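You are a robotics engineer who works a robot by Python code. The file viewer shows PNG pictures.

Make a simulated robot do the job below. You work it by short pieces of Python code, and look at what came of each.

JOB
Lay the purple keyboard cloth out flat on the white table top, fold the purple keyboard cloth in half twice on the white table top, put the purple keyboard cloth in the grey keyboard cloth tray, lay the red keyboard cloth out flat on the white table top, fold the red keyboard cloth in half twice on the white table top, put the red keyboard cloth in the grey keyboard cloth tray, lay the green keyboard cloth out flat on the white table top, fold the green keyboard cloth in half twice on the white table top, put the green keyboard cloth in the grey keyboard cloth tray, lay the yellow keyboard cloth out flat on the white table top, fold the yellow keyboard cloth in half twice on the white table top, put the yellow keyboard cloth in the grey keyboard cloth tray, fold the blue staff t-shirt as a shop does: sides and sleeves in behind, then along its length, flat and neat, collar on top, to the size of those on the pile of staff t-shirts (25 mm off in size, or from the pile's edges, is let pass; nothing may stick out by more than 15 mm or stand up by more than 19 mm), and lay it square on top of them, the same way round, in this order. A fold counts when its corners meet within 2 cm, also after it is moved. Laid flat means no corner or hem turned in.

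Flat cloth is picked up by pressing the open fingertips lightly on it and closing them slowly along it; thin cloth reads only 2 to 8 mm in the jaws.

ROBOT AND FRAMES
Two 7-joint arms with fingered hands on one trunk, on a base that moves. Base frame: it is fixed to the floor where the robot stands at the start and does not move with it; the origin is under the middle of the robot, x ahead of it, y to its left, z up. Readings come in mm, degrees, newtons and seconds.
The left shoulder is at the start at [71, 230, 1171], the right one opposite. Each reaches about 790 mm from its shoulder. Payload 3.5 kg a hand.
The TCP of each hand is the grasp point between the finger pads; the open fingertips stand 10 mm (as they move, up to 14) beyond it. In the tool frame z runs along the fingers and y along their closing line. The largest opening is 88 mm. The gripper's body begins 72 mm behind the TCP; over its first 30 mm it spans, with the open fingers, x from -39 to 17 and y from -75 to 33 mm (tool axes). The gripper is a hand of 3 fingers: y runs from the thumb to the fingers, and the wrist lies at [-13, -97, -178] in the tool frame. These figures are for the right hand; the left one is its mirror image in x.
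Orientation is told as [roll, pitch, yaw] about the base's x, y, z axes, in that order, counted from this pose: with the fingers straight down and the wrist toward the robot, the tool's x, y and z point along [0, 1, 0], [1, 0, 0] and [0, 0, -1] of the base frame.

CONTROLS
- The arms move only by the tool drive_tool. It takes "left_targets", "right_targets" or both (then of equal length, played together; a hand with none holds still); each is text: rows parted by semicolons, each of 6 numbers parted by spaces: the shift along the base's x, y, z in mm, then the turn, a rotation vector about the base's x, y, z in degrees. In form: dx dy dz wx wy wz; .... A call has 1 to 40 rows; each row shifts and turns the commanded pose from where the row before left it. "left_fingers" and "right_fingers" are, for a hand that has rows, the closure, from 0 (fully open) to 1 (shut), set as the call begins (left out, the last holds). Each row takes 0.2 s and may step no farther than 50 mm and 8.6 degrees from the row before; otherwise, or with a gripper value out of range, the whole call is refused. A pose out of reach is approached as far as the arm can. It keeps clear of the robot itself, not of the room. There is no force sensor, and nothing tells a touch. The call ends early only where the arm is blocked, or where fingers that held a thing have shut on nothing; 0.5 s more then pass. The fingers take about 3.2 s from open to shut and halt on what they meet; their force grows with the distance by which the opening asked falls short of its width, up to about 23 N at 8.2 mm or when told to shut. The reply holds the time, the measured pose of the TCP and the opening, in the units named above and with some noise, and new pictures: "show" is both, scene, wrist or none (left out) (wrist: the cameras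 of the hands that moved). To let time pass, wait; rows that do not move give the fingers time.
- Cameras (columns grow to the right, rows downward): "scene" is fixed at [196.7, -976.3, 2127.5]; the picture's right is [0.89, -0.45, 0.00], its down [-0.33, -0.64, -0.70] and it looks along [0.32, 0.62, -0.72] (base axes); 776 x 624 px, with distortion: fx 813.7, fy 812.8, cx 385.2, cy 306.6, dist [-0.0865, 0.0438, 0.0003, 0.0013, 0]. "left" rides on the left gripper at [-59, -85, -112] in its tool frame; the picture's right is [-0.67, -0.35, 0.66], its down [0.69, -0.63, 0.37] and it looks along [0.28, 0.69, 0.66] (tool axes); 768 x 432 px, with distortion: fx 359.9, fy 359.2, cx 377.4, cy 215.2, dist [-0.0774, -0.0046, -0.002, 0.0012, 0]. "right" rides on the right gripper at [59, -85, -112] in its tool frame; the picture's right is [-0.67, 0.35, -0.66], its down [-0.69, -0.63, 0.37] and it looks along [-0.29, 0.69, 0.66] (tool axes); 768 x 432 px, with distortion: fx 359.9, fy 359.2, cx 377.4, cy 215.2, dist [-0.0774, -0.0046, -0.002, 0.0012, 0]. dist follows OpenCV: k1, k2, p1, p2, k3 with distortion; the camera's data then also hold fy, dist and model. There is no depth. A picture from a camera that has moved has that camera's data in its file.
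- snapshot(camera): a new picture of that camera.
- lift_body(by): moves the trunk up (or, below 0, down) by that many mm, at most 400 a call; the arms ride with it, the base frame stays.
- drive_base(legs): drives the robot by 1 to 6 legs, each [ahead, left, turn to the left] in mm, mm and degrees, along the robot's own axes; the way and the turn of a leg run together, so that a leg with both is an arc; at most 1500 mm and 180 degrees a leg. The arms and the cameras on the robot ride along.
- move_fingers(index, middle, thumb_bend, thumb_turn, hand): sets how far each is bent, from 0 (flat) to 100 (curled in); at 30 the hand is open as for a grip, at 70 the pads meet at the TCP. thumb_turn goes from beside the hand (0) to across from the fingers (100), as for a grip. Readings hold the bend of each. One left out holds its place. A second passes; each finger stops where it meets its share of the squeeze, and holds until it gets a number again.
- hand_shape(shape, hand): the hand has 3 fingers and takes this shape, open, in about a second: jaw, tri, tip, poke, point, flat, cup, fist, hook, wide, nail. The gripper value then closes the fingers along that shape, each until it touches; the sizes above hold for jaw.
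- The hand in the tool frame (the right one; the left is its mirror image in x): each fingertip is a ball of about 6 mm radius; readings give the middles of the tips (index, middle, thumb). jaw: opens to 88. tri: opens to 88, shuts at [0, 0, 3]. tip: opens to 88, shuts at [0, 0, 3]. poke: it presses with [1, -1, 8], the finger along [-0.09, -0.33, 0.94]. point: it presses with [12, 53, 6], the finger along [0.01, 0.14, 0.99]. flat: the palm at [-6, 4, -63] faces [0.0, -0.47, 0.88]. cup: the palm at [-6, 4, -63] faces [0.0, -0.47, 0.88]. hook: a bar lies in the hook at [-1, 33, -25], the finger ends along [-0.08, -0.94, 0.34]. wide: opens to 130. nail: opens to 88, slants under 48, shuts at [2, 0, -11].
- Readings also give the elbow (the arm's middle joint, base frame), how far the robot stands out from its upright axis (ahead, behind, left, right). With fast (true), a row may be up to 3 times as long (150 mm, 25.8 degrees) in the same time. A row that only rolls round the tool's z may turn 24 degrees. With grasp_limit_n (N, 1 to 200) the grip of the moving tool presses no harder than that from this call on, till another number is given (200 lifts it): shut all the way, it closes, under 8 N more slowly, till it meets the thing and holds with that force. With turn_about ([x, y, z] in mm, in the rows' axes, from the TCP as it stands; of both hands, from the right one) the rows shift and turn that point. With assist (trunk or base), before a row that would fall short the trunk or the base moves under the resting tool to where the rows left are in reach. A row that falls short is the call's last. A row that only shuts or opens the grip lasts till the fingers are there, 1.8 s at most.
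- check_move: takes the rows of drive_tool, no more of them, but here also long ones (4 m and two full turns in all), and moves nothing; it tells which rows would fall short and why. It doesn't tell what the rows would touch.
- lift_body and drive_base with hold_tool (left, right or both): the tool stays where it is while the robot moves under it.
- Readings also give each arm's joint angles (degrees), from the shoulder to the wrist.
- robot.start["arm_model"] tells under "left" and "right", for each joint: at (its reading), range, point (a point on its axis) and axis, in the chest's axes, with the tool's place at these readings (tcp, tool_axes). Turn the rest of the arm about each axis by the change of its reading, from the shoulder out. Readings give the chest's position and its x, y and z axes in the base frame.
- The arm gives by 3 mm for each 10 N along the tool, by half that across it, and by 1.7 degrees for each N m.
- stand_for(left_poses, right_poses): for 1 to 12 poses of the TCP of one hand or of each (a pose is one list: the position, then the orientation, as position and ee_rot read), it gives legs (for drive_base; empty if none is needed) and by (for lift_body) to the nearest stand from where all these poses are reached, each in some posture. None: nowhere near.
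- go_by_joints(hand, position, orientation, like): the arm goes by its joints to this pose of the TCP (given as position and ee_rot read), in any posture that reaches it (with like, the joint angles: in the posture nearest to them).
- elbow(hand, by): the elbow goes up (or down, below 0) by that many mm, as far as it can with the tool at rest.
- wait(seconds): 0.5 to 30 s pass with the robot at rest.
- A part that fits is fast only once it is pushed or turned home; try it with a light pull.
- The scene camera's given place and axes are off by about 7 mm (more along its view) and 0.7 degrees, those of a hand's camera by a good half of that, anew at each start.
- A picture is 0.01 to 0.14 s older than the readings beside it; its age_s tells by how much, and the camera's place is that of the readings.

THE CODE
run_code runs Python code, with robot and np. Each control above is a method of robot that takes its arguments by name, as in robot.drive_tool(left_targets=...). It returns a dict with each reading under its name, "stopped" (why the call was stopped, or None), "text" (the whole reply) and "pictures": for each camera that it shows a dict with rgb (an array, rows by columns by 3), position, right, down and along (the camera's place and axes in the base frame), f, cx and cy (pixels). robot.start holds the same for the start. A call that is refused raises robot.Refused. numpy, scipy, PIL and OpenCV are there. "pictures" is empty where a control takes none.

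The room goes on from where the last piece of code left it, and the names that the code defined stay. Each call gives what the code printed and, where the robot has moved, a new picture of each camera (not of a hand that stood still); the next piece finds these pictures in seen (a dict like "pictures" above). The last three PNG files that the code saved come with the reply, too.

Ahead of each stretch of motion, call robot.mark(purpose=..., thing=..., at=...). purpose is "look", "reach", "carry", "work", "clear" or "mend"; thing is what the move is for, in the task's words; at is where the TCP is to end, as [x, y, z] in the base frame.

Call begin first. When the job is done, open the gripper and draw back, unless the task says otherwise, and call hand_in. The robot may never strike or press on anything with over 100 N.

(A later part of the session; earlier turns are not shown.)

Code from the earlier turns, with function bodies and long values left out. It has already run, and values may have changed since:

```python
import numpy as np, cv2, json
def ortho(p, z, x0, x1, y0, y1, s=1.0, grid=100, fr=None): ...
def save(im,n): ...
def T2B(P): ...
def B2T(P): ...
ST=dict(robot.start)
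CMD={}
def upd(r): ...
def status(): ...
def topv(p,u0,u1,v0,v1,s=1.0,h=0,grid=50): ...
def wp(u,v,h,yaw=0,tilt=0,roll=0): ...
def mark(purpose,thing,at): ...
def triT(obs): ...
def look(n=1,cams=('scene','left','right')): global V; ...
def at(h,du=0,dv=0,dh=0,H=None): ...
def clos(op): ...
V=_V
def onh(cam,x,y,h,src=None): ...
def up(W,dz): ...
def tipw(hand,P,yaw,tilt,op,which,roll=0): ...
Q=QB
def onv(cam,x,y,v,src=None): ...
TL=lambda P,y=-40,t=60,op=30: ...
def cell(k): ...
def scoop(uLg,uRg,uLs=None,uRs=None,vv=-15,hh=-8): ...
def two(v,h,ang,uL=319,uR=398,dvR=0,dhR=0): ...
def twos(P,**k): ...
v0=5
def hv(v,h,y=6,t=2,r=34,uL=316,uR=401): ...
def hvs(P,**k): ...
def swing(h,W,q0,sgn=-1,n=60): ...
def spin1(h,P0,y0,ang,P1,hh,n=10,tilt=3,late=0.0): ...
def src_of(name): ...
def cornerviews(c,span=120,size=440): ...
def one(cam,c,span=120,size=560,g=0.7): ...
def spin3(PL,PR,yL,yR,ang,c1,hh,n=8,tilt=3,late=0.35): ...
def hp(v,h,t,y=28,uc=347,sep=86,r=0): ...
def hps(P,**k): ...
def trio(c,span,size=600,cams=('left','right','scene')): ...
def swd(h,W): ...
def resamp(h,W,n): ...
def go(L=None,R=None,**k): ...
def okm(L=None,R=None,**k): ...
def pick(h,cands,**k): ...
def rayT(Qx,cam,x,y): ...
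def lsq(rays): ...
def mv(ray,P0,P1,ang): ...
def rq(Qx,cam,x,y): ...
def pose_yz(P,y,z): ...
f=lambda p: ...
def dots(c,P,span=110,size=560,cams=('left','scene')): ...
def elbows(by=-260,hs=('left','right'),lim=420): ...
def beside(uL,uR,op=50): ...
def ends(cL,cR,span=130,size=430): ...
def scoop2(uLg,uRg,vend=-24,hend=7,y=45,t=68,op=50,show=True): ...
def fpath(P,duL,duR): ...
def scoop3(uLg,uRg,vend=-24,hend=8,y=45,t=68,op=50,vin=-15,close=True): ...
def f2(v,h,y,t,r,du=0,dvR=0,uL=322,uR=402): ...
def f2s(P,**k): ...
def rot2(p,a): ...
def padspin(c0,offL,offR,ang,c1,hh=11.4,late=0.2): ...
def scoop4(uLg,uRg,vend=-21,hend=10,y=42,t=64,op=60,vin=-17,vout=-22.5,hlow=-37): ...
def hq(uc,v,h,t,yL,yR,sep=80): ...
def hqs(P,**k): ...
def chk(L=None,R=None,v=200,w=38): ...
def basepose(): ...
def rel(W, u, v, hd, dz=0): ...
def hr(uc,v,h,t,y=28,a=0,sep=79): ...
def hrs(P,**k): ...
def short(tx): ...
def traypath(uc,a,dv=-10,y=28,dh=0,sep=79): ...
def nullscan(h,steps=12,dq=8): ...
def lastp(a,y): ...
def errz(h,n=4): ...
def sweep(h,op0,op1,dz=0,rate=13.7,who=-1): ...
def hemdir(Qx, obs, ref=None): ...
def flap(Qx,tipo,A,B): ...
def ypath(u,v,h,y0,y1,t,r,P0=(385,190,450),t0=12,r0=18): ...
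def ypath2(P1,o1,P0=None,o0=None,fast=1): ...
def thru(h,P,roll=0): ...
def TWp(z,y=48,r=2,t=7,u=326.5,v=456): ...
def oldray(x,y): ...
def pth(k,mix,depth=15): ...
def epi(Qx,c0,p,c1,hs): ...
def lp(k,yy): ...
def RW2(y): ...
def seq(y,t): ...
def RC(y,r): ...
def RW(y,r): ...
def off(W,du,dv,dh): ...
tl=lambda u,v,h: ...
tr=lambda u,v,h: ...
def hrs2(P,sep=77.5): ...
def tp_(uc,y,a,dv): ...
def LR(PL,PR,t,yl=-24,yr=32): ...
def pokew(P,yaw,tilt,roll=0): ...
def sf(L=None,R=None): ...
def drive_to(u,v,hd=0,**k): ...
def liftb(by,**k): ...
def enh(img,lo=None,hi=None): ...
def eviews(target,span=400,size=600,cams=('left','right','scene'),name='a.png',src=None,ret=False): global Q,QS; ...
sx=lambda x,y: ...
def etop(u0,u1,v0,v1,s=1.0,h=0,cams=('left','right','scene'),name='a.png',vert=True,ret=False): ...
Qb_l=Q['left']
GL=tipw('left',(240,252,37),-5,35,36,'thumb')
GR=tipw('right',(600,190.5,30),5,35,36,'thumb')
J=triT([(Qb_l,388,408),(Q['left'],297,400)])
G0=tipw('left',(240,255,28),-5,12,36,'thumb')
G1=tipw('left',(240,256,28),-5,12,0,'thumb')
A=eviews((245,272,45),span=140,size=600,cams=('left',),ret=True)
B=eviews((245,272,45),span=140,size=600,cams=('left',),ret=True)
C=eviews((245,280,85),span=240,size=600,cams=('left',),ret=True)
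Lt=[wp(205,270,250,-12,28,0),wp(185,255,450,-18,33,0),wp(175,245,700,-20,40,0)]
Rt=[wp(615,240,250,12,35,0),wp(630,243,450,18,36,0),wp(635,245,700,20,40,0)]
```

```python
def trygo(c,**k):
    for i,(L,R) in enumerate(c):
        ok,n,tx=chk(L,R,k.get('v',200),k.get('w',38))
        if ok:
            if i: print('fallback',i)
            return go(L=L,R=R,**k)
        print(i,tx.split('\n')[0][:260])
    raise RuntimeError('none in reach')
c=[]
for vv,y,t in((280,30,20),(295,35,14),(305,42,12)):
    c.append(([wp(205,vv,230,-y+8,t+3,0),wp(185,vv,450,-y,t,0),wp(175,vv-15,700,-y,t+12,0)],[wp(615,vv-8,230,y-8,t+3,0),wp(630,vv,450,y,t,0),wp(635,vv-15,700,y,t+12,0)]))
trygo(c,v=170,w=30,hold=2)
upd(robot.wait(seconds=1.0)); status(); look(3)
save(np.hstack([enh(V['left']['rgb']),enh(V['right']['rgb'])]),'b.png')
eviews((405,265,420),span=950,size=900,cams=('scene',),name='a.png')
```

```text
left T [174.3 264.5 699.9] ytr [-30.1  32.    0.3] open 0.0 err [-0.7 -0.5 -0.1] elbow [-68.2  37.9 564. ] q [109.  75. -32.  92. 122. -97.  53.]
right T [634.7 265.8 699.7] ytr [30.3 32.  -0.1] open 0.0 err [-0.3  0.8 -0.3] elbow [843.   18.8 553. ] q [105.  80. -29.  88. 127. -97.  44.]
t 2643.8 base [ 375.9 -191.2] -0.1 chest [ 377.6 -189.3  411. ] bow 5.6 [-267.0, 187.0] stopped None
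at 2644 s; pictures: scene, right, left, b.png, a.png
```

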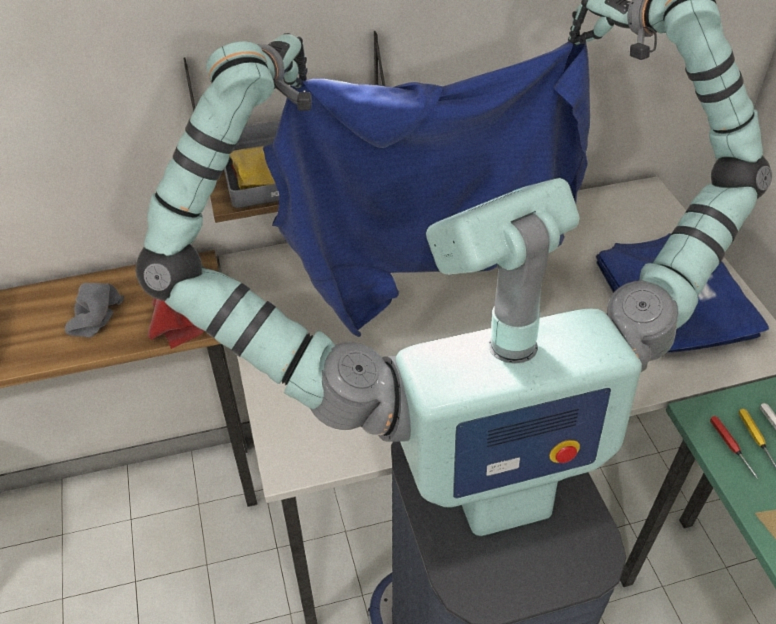

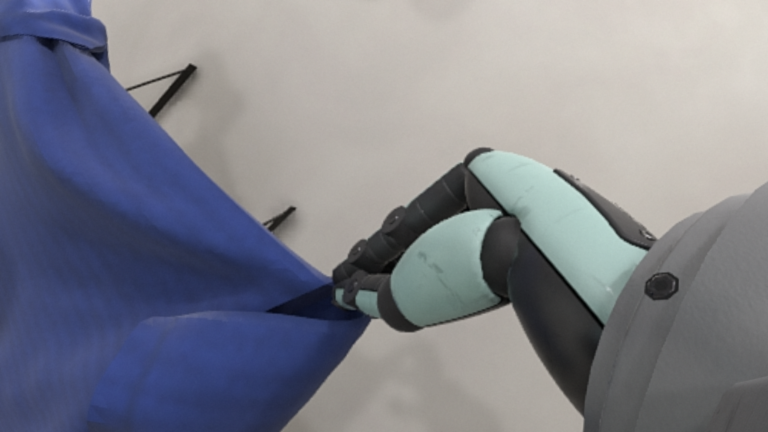

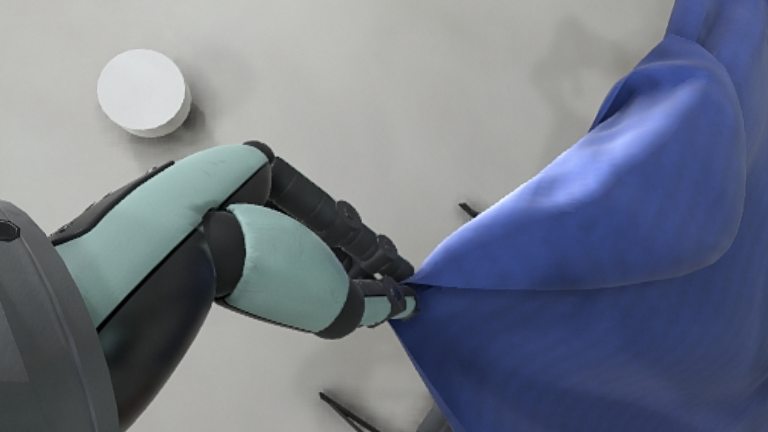

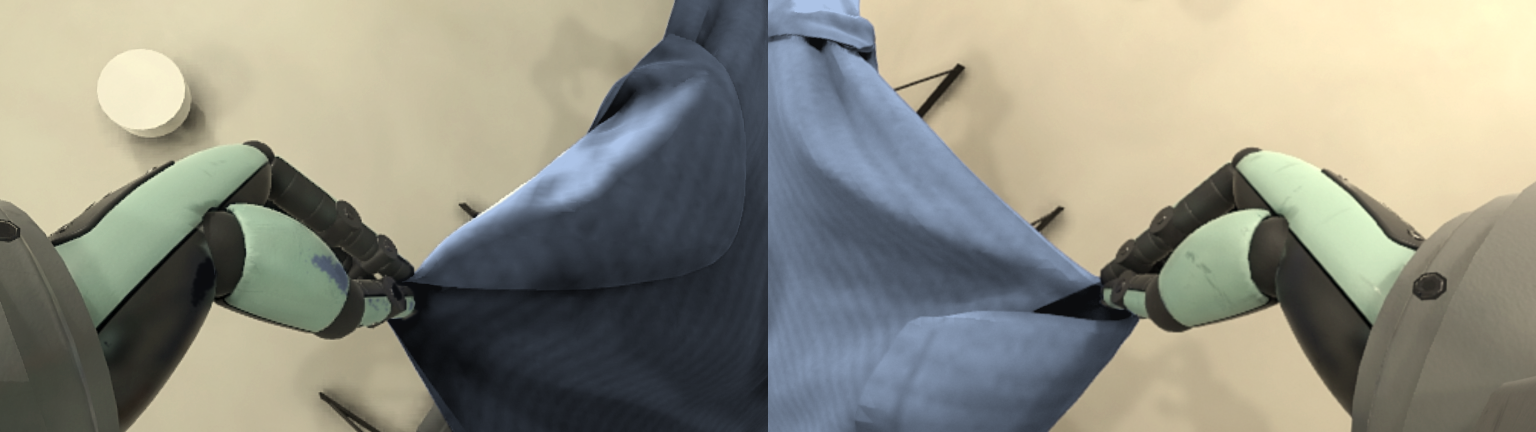

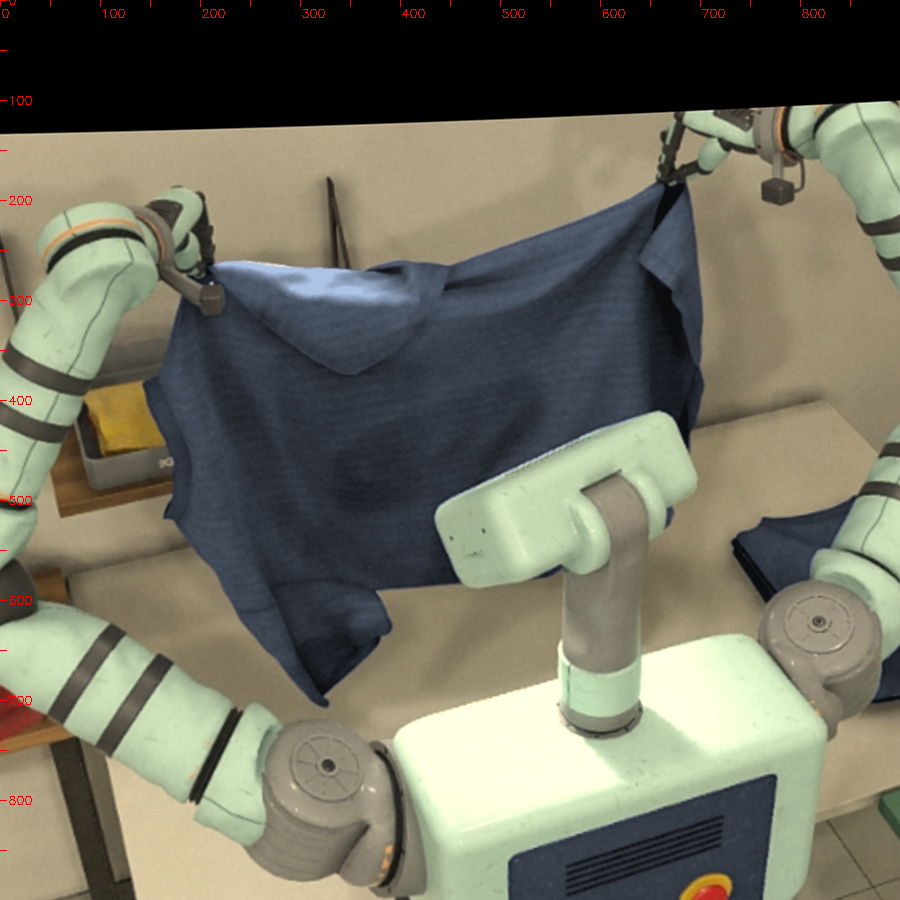

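```python
for k,p in dict(gL=(213,265),gR=(668,183),neckU=(147,383),neckD=(166,517),tipD=(237,610),cuffD1=(325,706),cuffD2=(390,630),pitD=(377,590),bot=(555,576),hem1=(672,520),hem2=(704,385),cuffU=(355,373),pitU=(447,267),hemc=(640,259)).items():
    print(k,onv('scene',*p,265,Q).round())
def plane_view(p,u0,u1,h0,h1,v,s=1.0):
    return ortho(p,v,u0,u1,h0,h1,s,50,lambda X: T2B(np.asarray(X)[...,[0,2,1]]))
p=dict(V['scene']); p['rgb']=enh(p['rgb'],lo=None,hi=110)
save(plane_view(p,50,800,0,750,265,1.3),'a.png')
print(src_of('play')); print(src_of('T2B'))
```

```text
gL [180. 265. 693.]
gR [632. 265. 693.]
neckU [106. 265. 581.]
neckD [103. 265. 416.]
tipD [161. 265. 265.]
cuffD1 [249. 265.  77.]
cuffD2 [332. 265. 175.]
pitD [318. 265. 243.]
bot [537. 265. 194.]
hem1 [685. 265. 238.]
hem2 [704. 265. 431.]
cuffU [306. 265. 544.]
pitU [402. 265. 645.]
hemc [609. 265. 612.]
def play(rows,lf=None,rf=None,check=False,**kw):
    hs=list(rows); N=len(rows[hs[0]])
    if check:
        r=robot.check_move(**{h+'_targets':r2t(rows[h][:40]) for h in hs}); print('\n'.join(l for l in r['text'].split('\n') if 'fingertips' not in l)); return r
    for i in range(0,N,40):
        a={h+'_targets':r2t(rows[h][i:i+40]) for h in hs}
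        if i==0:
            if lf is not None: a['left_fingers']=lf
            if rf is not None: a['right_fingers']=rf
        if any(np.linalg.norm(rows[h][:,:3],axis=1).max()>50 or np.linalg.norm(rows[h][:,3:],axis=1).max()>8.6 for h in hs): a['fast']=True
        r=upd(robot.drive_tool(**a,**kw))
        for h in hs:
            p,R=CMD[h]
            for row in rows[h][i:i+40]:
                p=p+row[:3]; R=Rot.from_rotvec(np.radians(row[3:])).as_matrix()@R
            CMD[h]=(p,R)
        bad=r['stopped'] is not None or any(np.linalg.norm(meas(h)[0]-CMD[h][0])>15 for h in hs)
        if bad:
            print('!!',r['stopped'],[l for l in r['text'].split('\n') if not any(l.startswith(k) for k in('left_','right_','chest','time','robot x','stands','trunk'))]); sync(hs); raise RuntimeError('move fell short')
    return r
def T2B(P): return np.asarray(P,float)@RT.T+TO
at 2644 s; pictures: a.png
```

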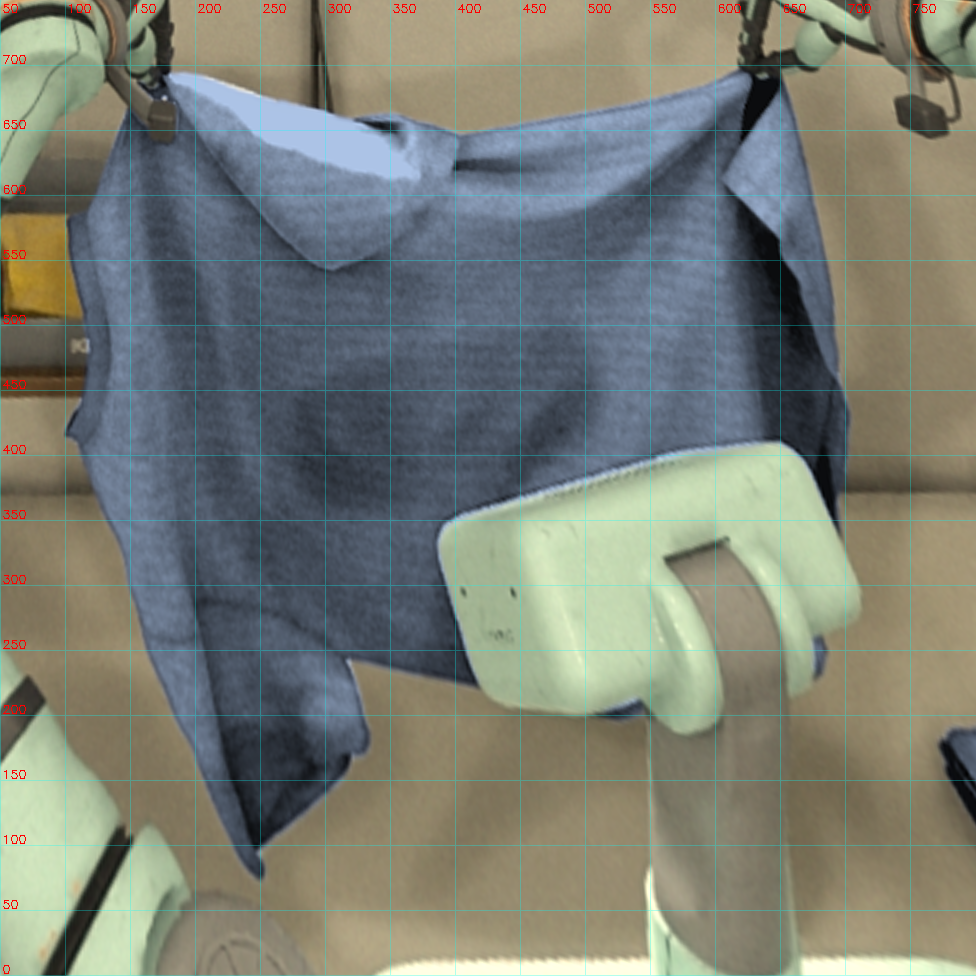

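```python
mark('work','blue staff t-shirt',(640,565,25))
uL,uR=168,640
def PP(v,h,y,t,du=0): return wp(uL-du,v,h,-y,t,0),wp(uR+du,v,h,y,t,0)
def P2(lst): 
    a=[PP(*x) for x in lst]; return [x[0] for x in a],[x[1] for x in a]
c=[P2([(150,700,y-8,26),(v0,690,y,t)]) for v0,y,t in((30,48,20),(45,55,15),(70,55,10))]
trygo(c,v=100,w=25,hold=2)
upd(robot.wait(seconds=2.0)); status(); look(2)
A=eviews((405,40,350),span=950,size=600,cams=('scene',),ret=True)
v0=B2T(CMD['left'][0])[1]
c=[P2([(v0,635,y,t),(v0+70,510,y,t),(v0+150,410,y-6,t),(v0+230,325,y-16,t+8)]) for y,t in((48,16),(55,10),(60,4))]
trygo(c,v=110,w=25,hold=1)
status(); look(2)
B=eviews((405,150,150),span=950,size=600,cams=('scene',),ret=True)
save(np.hstack([A,B]),'a.png')
```

```text
0 left hand would fall short: row 12, 13 (row 12: joint 5 at its end (1 is at the shoulder); short by 22.0 mm and 2.0 degrees; another posture of the arm reaches the last pose; with assist the robot looks for a place from which the rows are in reach)
1 left hand would fall short: row 11, 12, 13 (row 11: joint 5 at its end (1 is at the shoulder); short by 20.0 mm and 3.0 degrees; another posture of the arm reaches the last pose; with assist the robot looks for a place from which the rows are in reach)
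2 left hand would fall short: row 9, 10, 11 (row 9: joint 5 at its end (1 is at the shoulder); short by 10.0 mm and 2.0 degrees; another posture of the arm reaches the last pose; with assist the robot looks for a place from which the rows are in reach)
Traceback (most recent call last):
  File "code783", line 7, in <module>
    trygo(c,v=100,w=25,hold=2)
    ~~~~~^^^^^^^^^^^^^^^^^^^^^
  File "code781", line 8, in trygo
    raise RuntimeError('none in reach')
RuntimeError: none in reach
at 2644 s; pictures: scene
```

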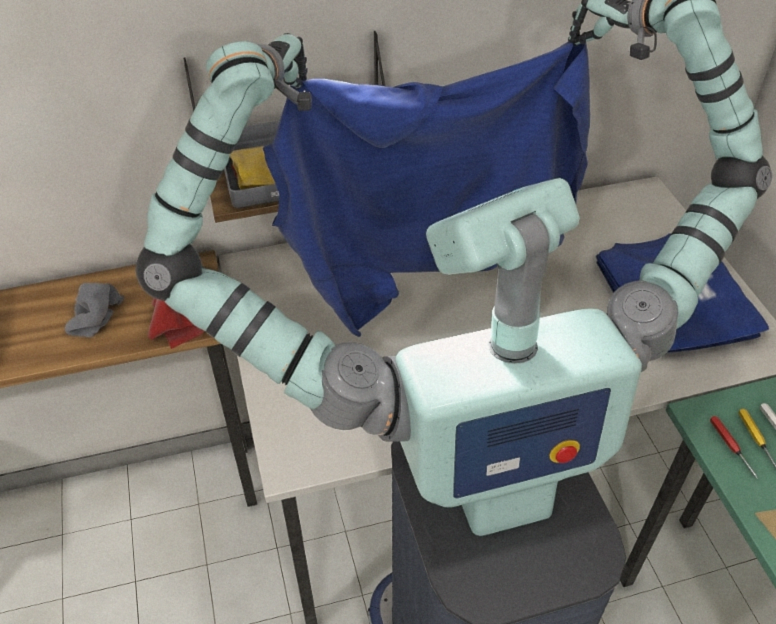

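```python
drive_to(376,-430,0)
L_,R_=PP(22,690,30,30); go(L=L_,R=R_,v=60,hold=1)
upd(robot.wait(seconds=2.5)); status(); look(2)
A=eviews((405,40,350),span=950,size=600,cams=('scene',),ret=True)
c=[P2([(25,630,30,t),(95,505,28,t),(175,405,26,t+2),(250,325,24,t+8)]) for t in(30,38)]
trygo(c,v=110,w=25,hold=1)
look(2); B=eviews((405,150,150),span=950,size=600,cams=('scene',),ret=True)
drive_to(404,-190,0,hold_tool='both')
status(); look(2)
C=eviews((405,150,150),span=950,size=600,cams=('scene',),ret=True)
save(np.hstack([A,B,C]),'a.png')
```

```text
left T [168.   24.8 689.2] ytr [-30.   30.2  -0.3] open 0.0 err [-0.   2.8 -0.8] elbow [ -75.4 -201.7  561. ] q [108.  77. -32.  94. 125. -98.  53.]
right T [639.7  24.4 689.1] ytr [30.  29.9 -0.1] open 0.0 err [-0.3  2.4 -0.9] elbow [ 848.4 -222.2  551. ] q [104.  82. -29.  90. 129. -99.  45.]
t 2650.5 base [ 379.3 -422.9] -0.1 chest [ 377.1 -422.3  411. ] bow 5.6 [-267.0, 188.0] stopped None
left T [168.5 253.2 323.9] ytr [-24.2  38.    0.3] open 0.0 err [0. 0. 0.] elbow [-130.6  -98.8  353. ] q [ 10.  79.   0. 142.  48. -47.  63.]
right T [640.7 252.6 324.2] ytr [24.  37.6 -0. ] open 0.0 err [0. 0. 0.] elbow [ 933.6 -102.2  338. ] q [ 10.  76.   1. 141.  53. -49.  58.]
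t 2663.2 base [ 400.4 -188.4] -0.3 chest [ 402.3 -189.7  411. ] bow 5.5 [-267.0, 188.0] stopped None
at 2664 s; pictures: scene, right, left, a.png
```

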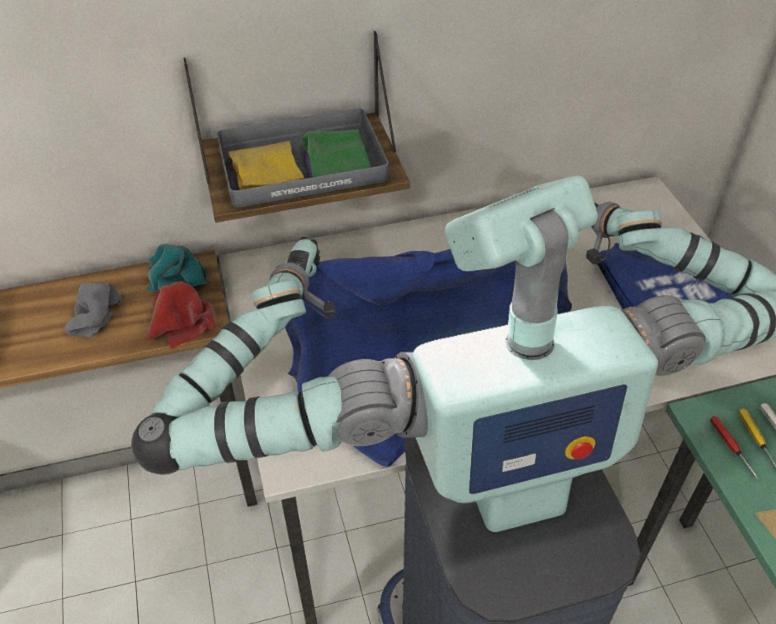

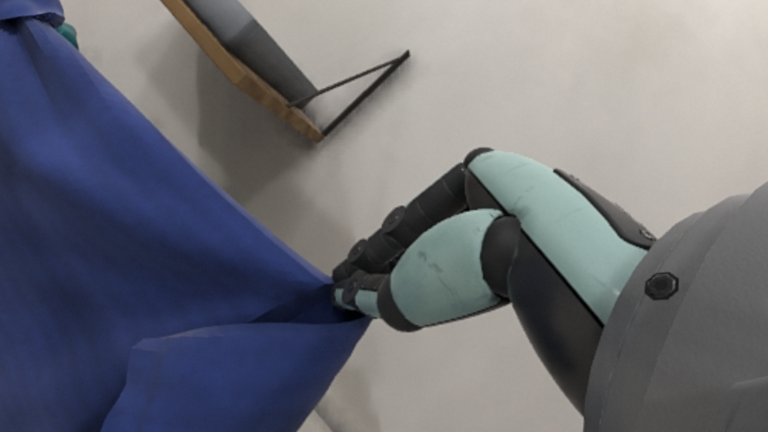

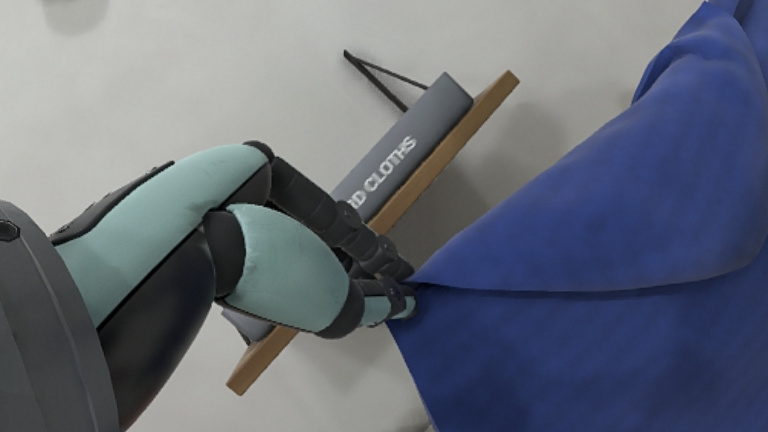

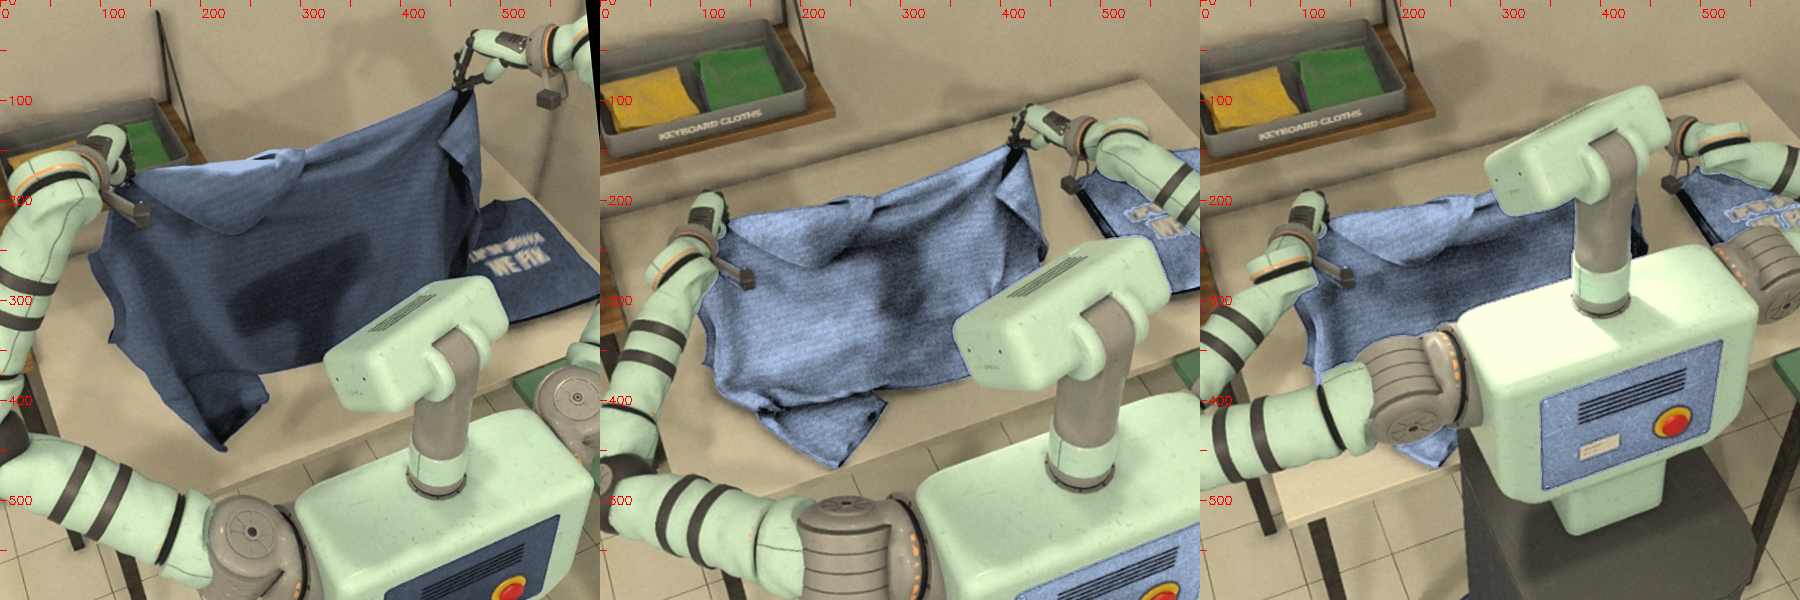

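```python
trygo([P2([(345,222,22,40),(440,130,18,38)])],v=120,w=25)
liftb(-100,hold_tool='both'); status()
trygo([P2([(510,65,14,t+2),(vv,26,12,t)]) for vv,t in((570,30),(565,36),(555,40))],v=100,w=25,hold=2)
status(); look(3)
etop(0,850,-40,680,1.05,8,cams=('scene',),name='a.png')
save(np.hstack([enh(V['left']['rgb']),enh(V['right']['rgb'])]),'b.png')
```

```text
left T [168.6 439.1 130.9] ytr [-18.1  38.   -0.1] open 0.0 err [0. 0. 0.] elbow [-65.4  34.4 157. ] q [ 37.  58. -21. 111.  36. -42.  50.]
right T [640.2 439.  131.2] ytr [18.  38.2 -0.1] open 0.0 err [0. 0. 0.] elbow [865.   30.5 146. ] q [ 36.  55. -19. 110.  38. -44.  46.]
t 2669.4 base [ 400.3 -188.5] -0.3 chest [ 402.7 -151.6  306.3] bow 12.7 [-167.0, 288.0] stopped None
left T [168.4 571.4  24.8] ytr [-12.1  30.2   0.3] open 0.0 err [ 0.4  1.4 -1.2] elbow [ 29.3 128.7 155. ] q [ 57.  40. -36.  65.  36. -28.  36.]
right T [640.5 570.6  25. ] ytr [12.2 29.7 -0. ] open 0.0 err [ 0.5  0.6 -1. ] elbow [773.4 126.8 152. ] q [ 58.  39. -34.  64.  40. -29.  31.]
t 2672.9 base [ 400.3 -188.5] -0.3 chest [ 402.7 -150.1  306.2] bow 12.7 [-167.0, 288.0] stopped None
at 2673 s; pictures: scene, right, left, a.png, b.png
```

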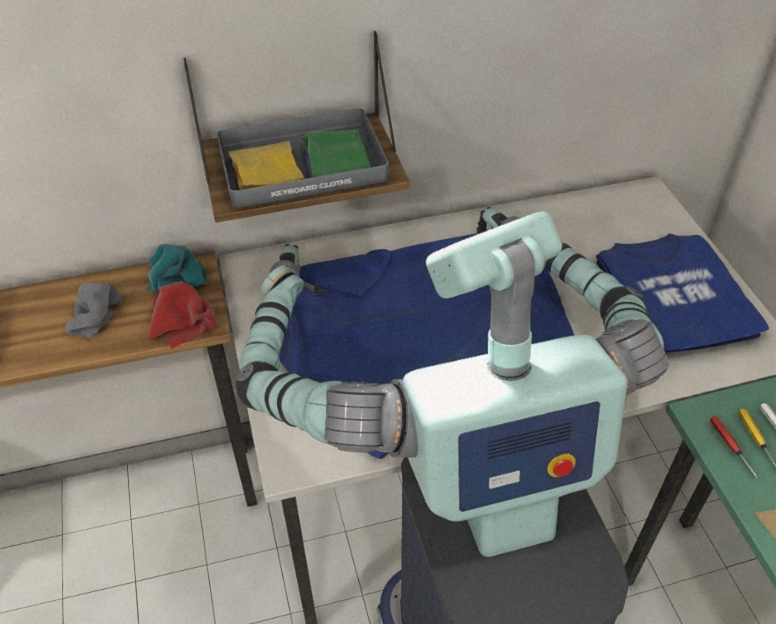

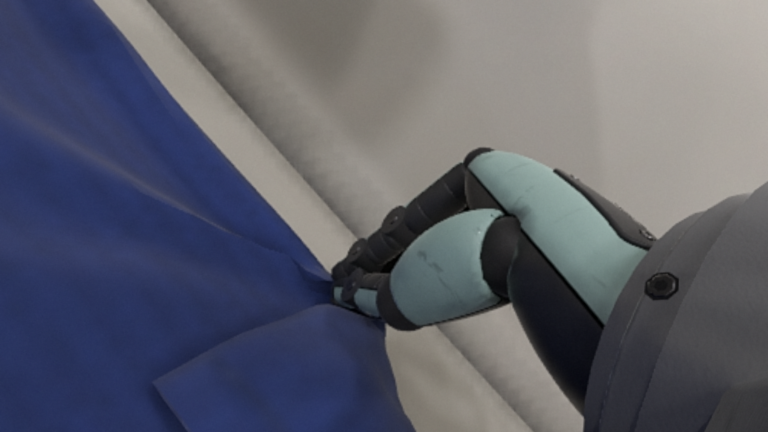

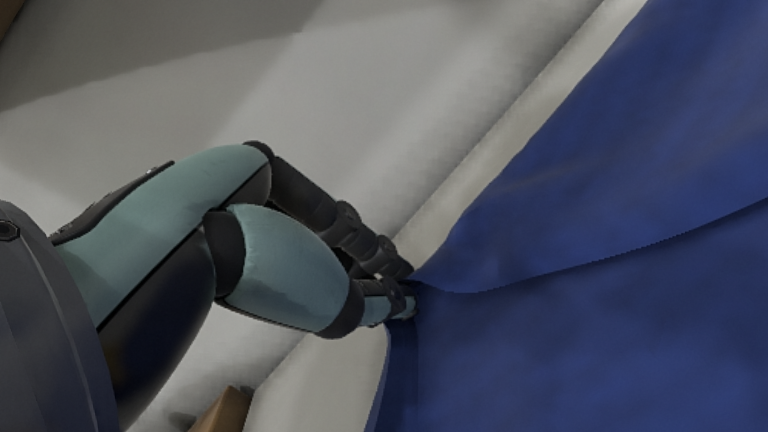

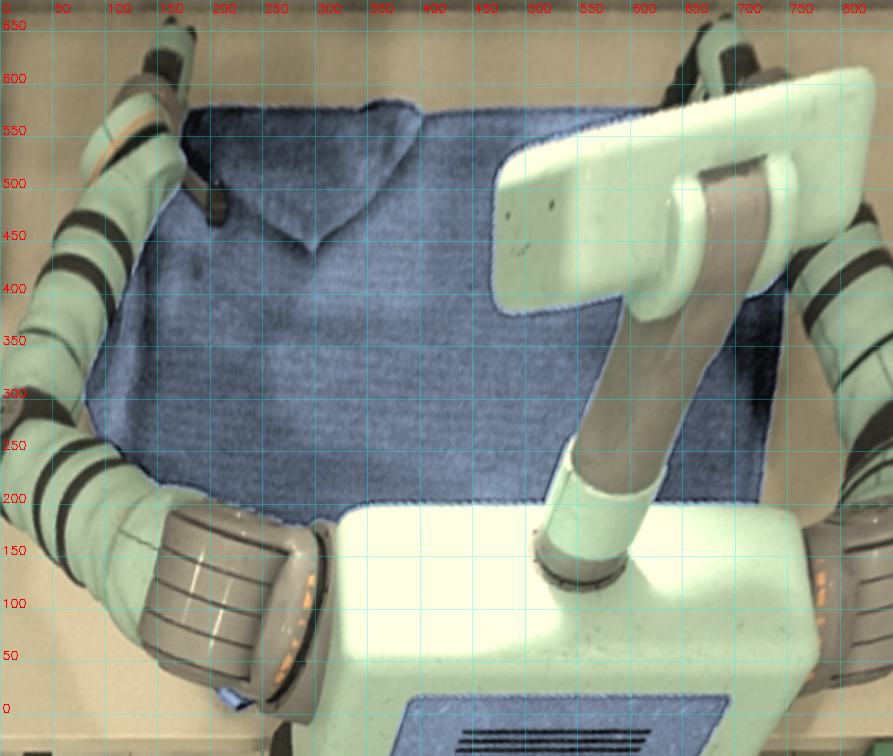

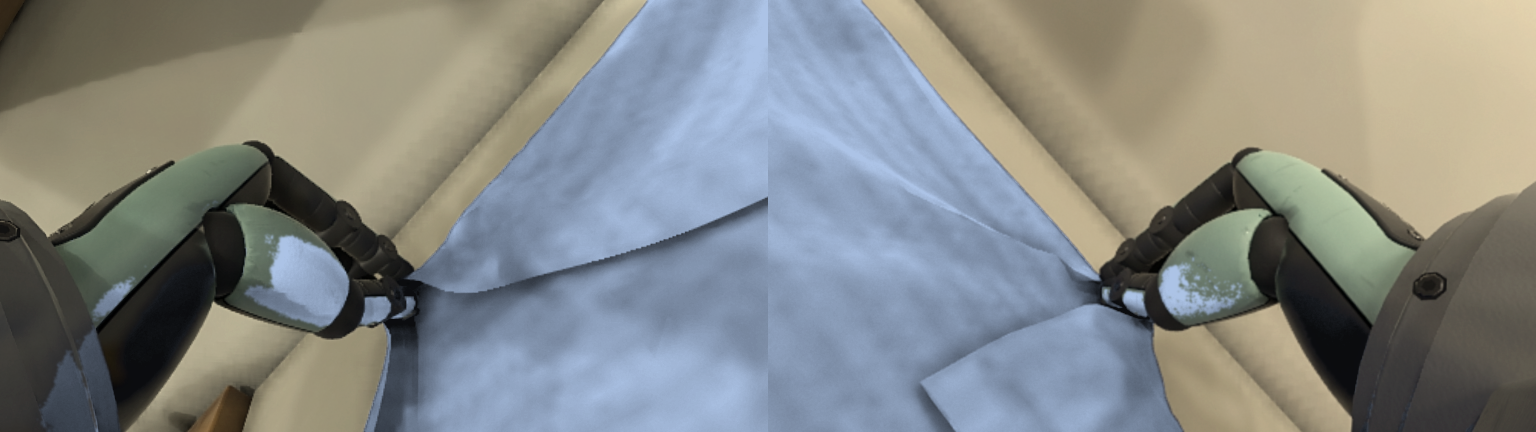

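```python
mark('clear','blue staff t-shirt',(650,570,90))
go(L=at('left',0,5,4),R=at('right',0,5,4),lf=clos(34),rf=clos(34),v=15,hold=5)
go(L=[wp(164,578,60,-12,28,0),wp(165,560,100,-12,24,0)],R=[wp(644,578,60,12,28,0),wp(645,560,100,12,24,0)],v=90)
look(1); A=np.hstack([eviews((200,550,15),span=240,size=600,cams=('left',),ret=True),eviews((630,540,15),span=240,size=600,cams=('right',),ret=True)])
mark('reach','blue staff t-shirt',(630,480,20))
go(L=[wp(190,450,130,-14,10,0),wp(215,370,190,-16,0,0)],R=[wp(680,470,130,18,10,0),wp(730,380,190,24,0,0)],v=170,hold=1)
status(); look(3); Va=V
save(A,'b.png')
save(np.hstack([etop(60,460,200,640,2.0,6,cams=('left',),ret=True),etop(440,840,200,640,2.0,6,cams=('right',),ret=True)]),'a.png')
```

```text
left T [215.9 370.4 189. ] ytr [-15.8   0.1  -0. ] open 33.7 err [ 0.9  0.4 -1. ] elbow [-49.3 118.4 288. ] q [ 74.  66. -41. 113.  94. -95.  72.]
right T [730.4 380.  189.4] ytr [24.1 -0.2  0.1] open 35.3 err [ 0.4 -0.  -0.6] elbow [907.1  44.4 299. ] q [ 60.  80. -30. 100. 108. -80.  32.]
t 2679.4 base [ 400.3 -188.5] -0.3 chest [ 403.1 -150.4  305.7] bow 12.8 [-167.0, 288.0] stopped None
at 2679 s; pictures: scene, right, left, b.png, a.png
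```

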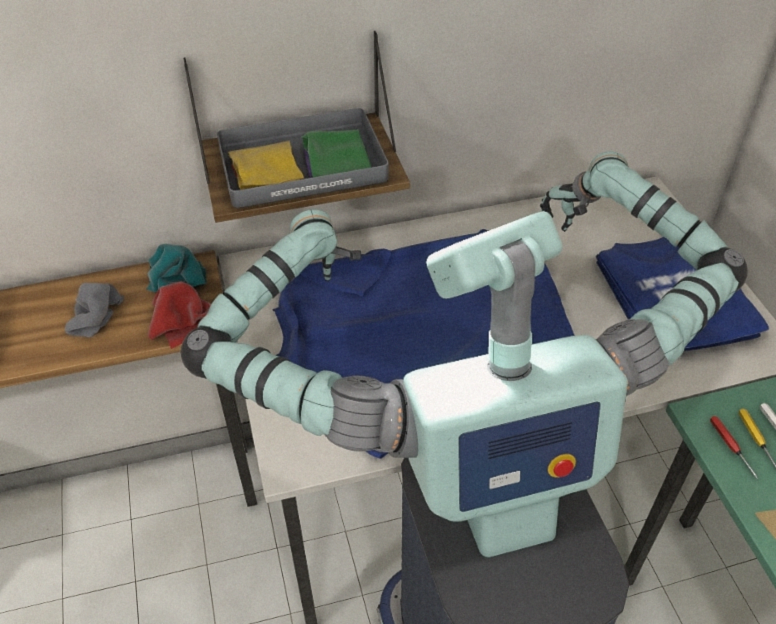

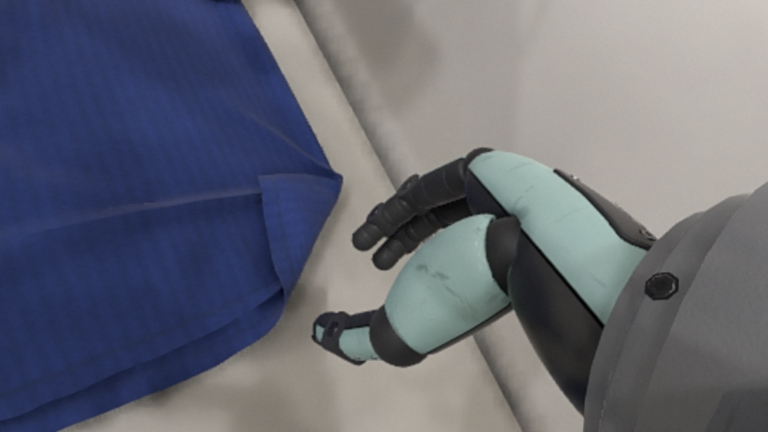

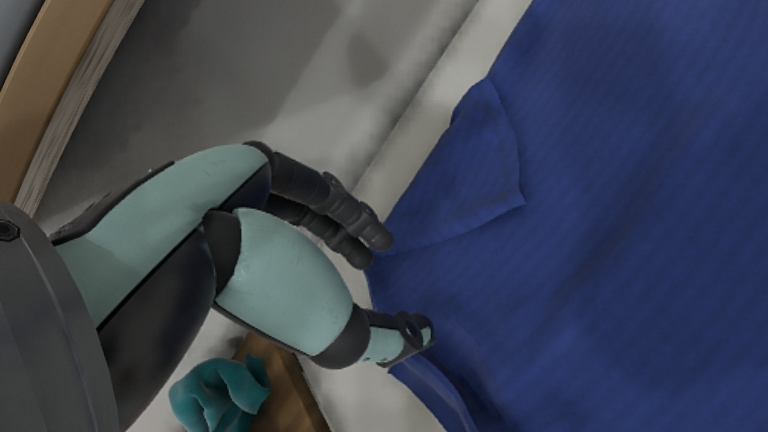

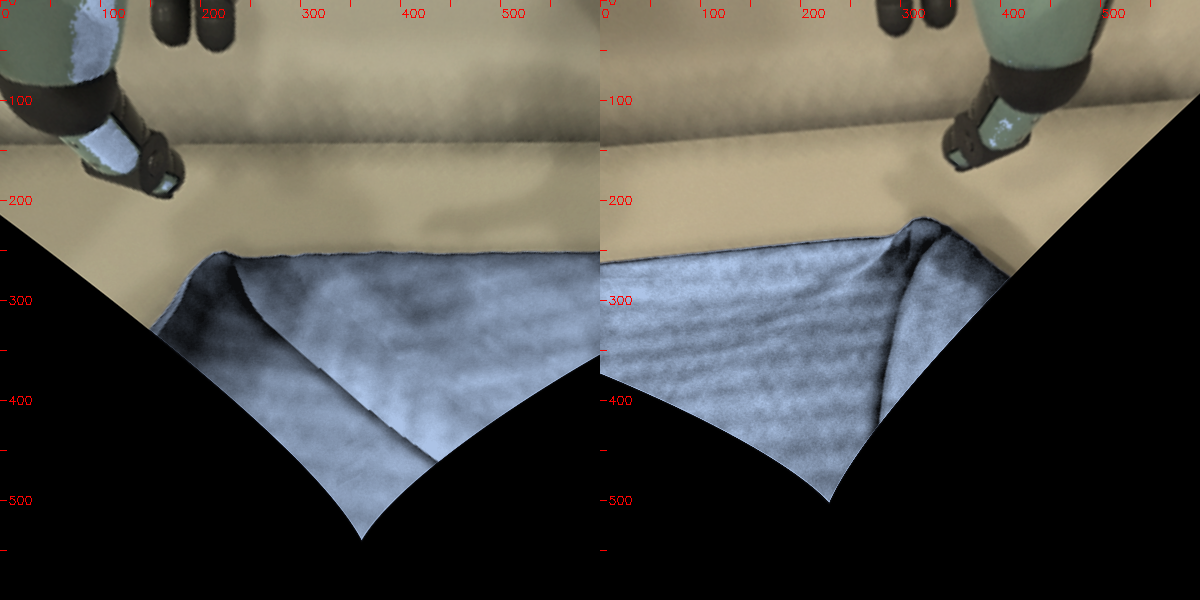

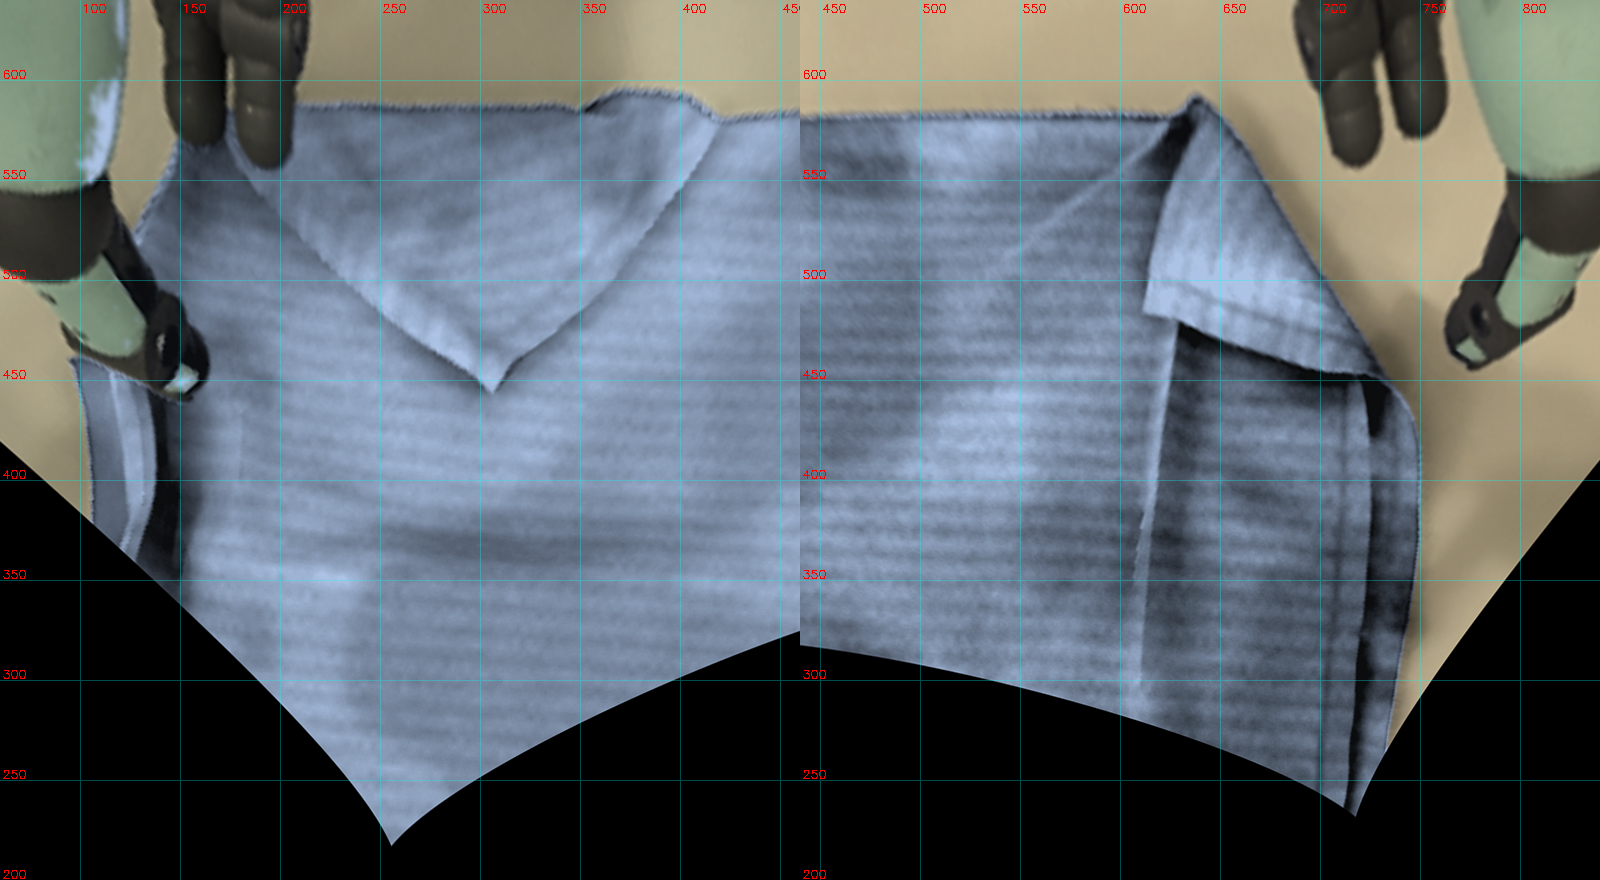

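```python
mark('look','blue staff t-shirt',(700,200,290))
c=[([wp(150,vv,hh,-20,t,0)],[wp(740,vv,hh,22,t,0)]) for vv,hh,t in((170,270,-22),(190,260,-16),(210,250,-10),(230,240,-5))]
trygo(c,v=170,hold=1)
status(); look(3); Vb=V
def mosaic(srcs,u0,u1,v0,v1,s=1.0,h=4):
    out=None
    for p in srcs:
        q=dict(p); q['rgb']=enh(p['rgb']); im=topv(q,u0,u1,v0,v1,s,h)
        out=im if out is None else np.maximum(out,im)
    return out
save(np.hstack([etop(30,480,-40,620,1.7,5,cams=('left',),ret=True),etop(420,960,-40,620,1.7,5,cams=('right',),ret=True)]),'a.png')
```

```text
left T [150.8 170.8 268.9] ytr [-19.8 -21.8  -0. ] open 33.7 err [ 0.8  0.8 -1.1] elbow [-106.1    4.4  397. ] q [  87.   97.  -40.  132.  147. -111.   78.]
right T [739.9 170.1 269.5] ytr [ 21.8 -22.1   0. ] open 35.3 err [-0.1  0.1 -0.5] elbow [916.  -86.5 428. ] q [ 63. 115. -28. 125. 148. -98.  46.]
t 2682.1 base [ 400.3 -188.5] -0.3 chest [ 402.9 -151.9  305.8] bow 12.7 [-167.0, 288.0] stopped None
at 2682 s; pictures: scene, right, left, a.png
```

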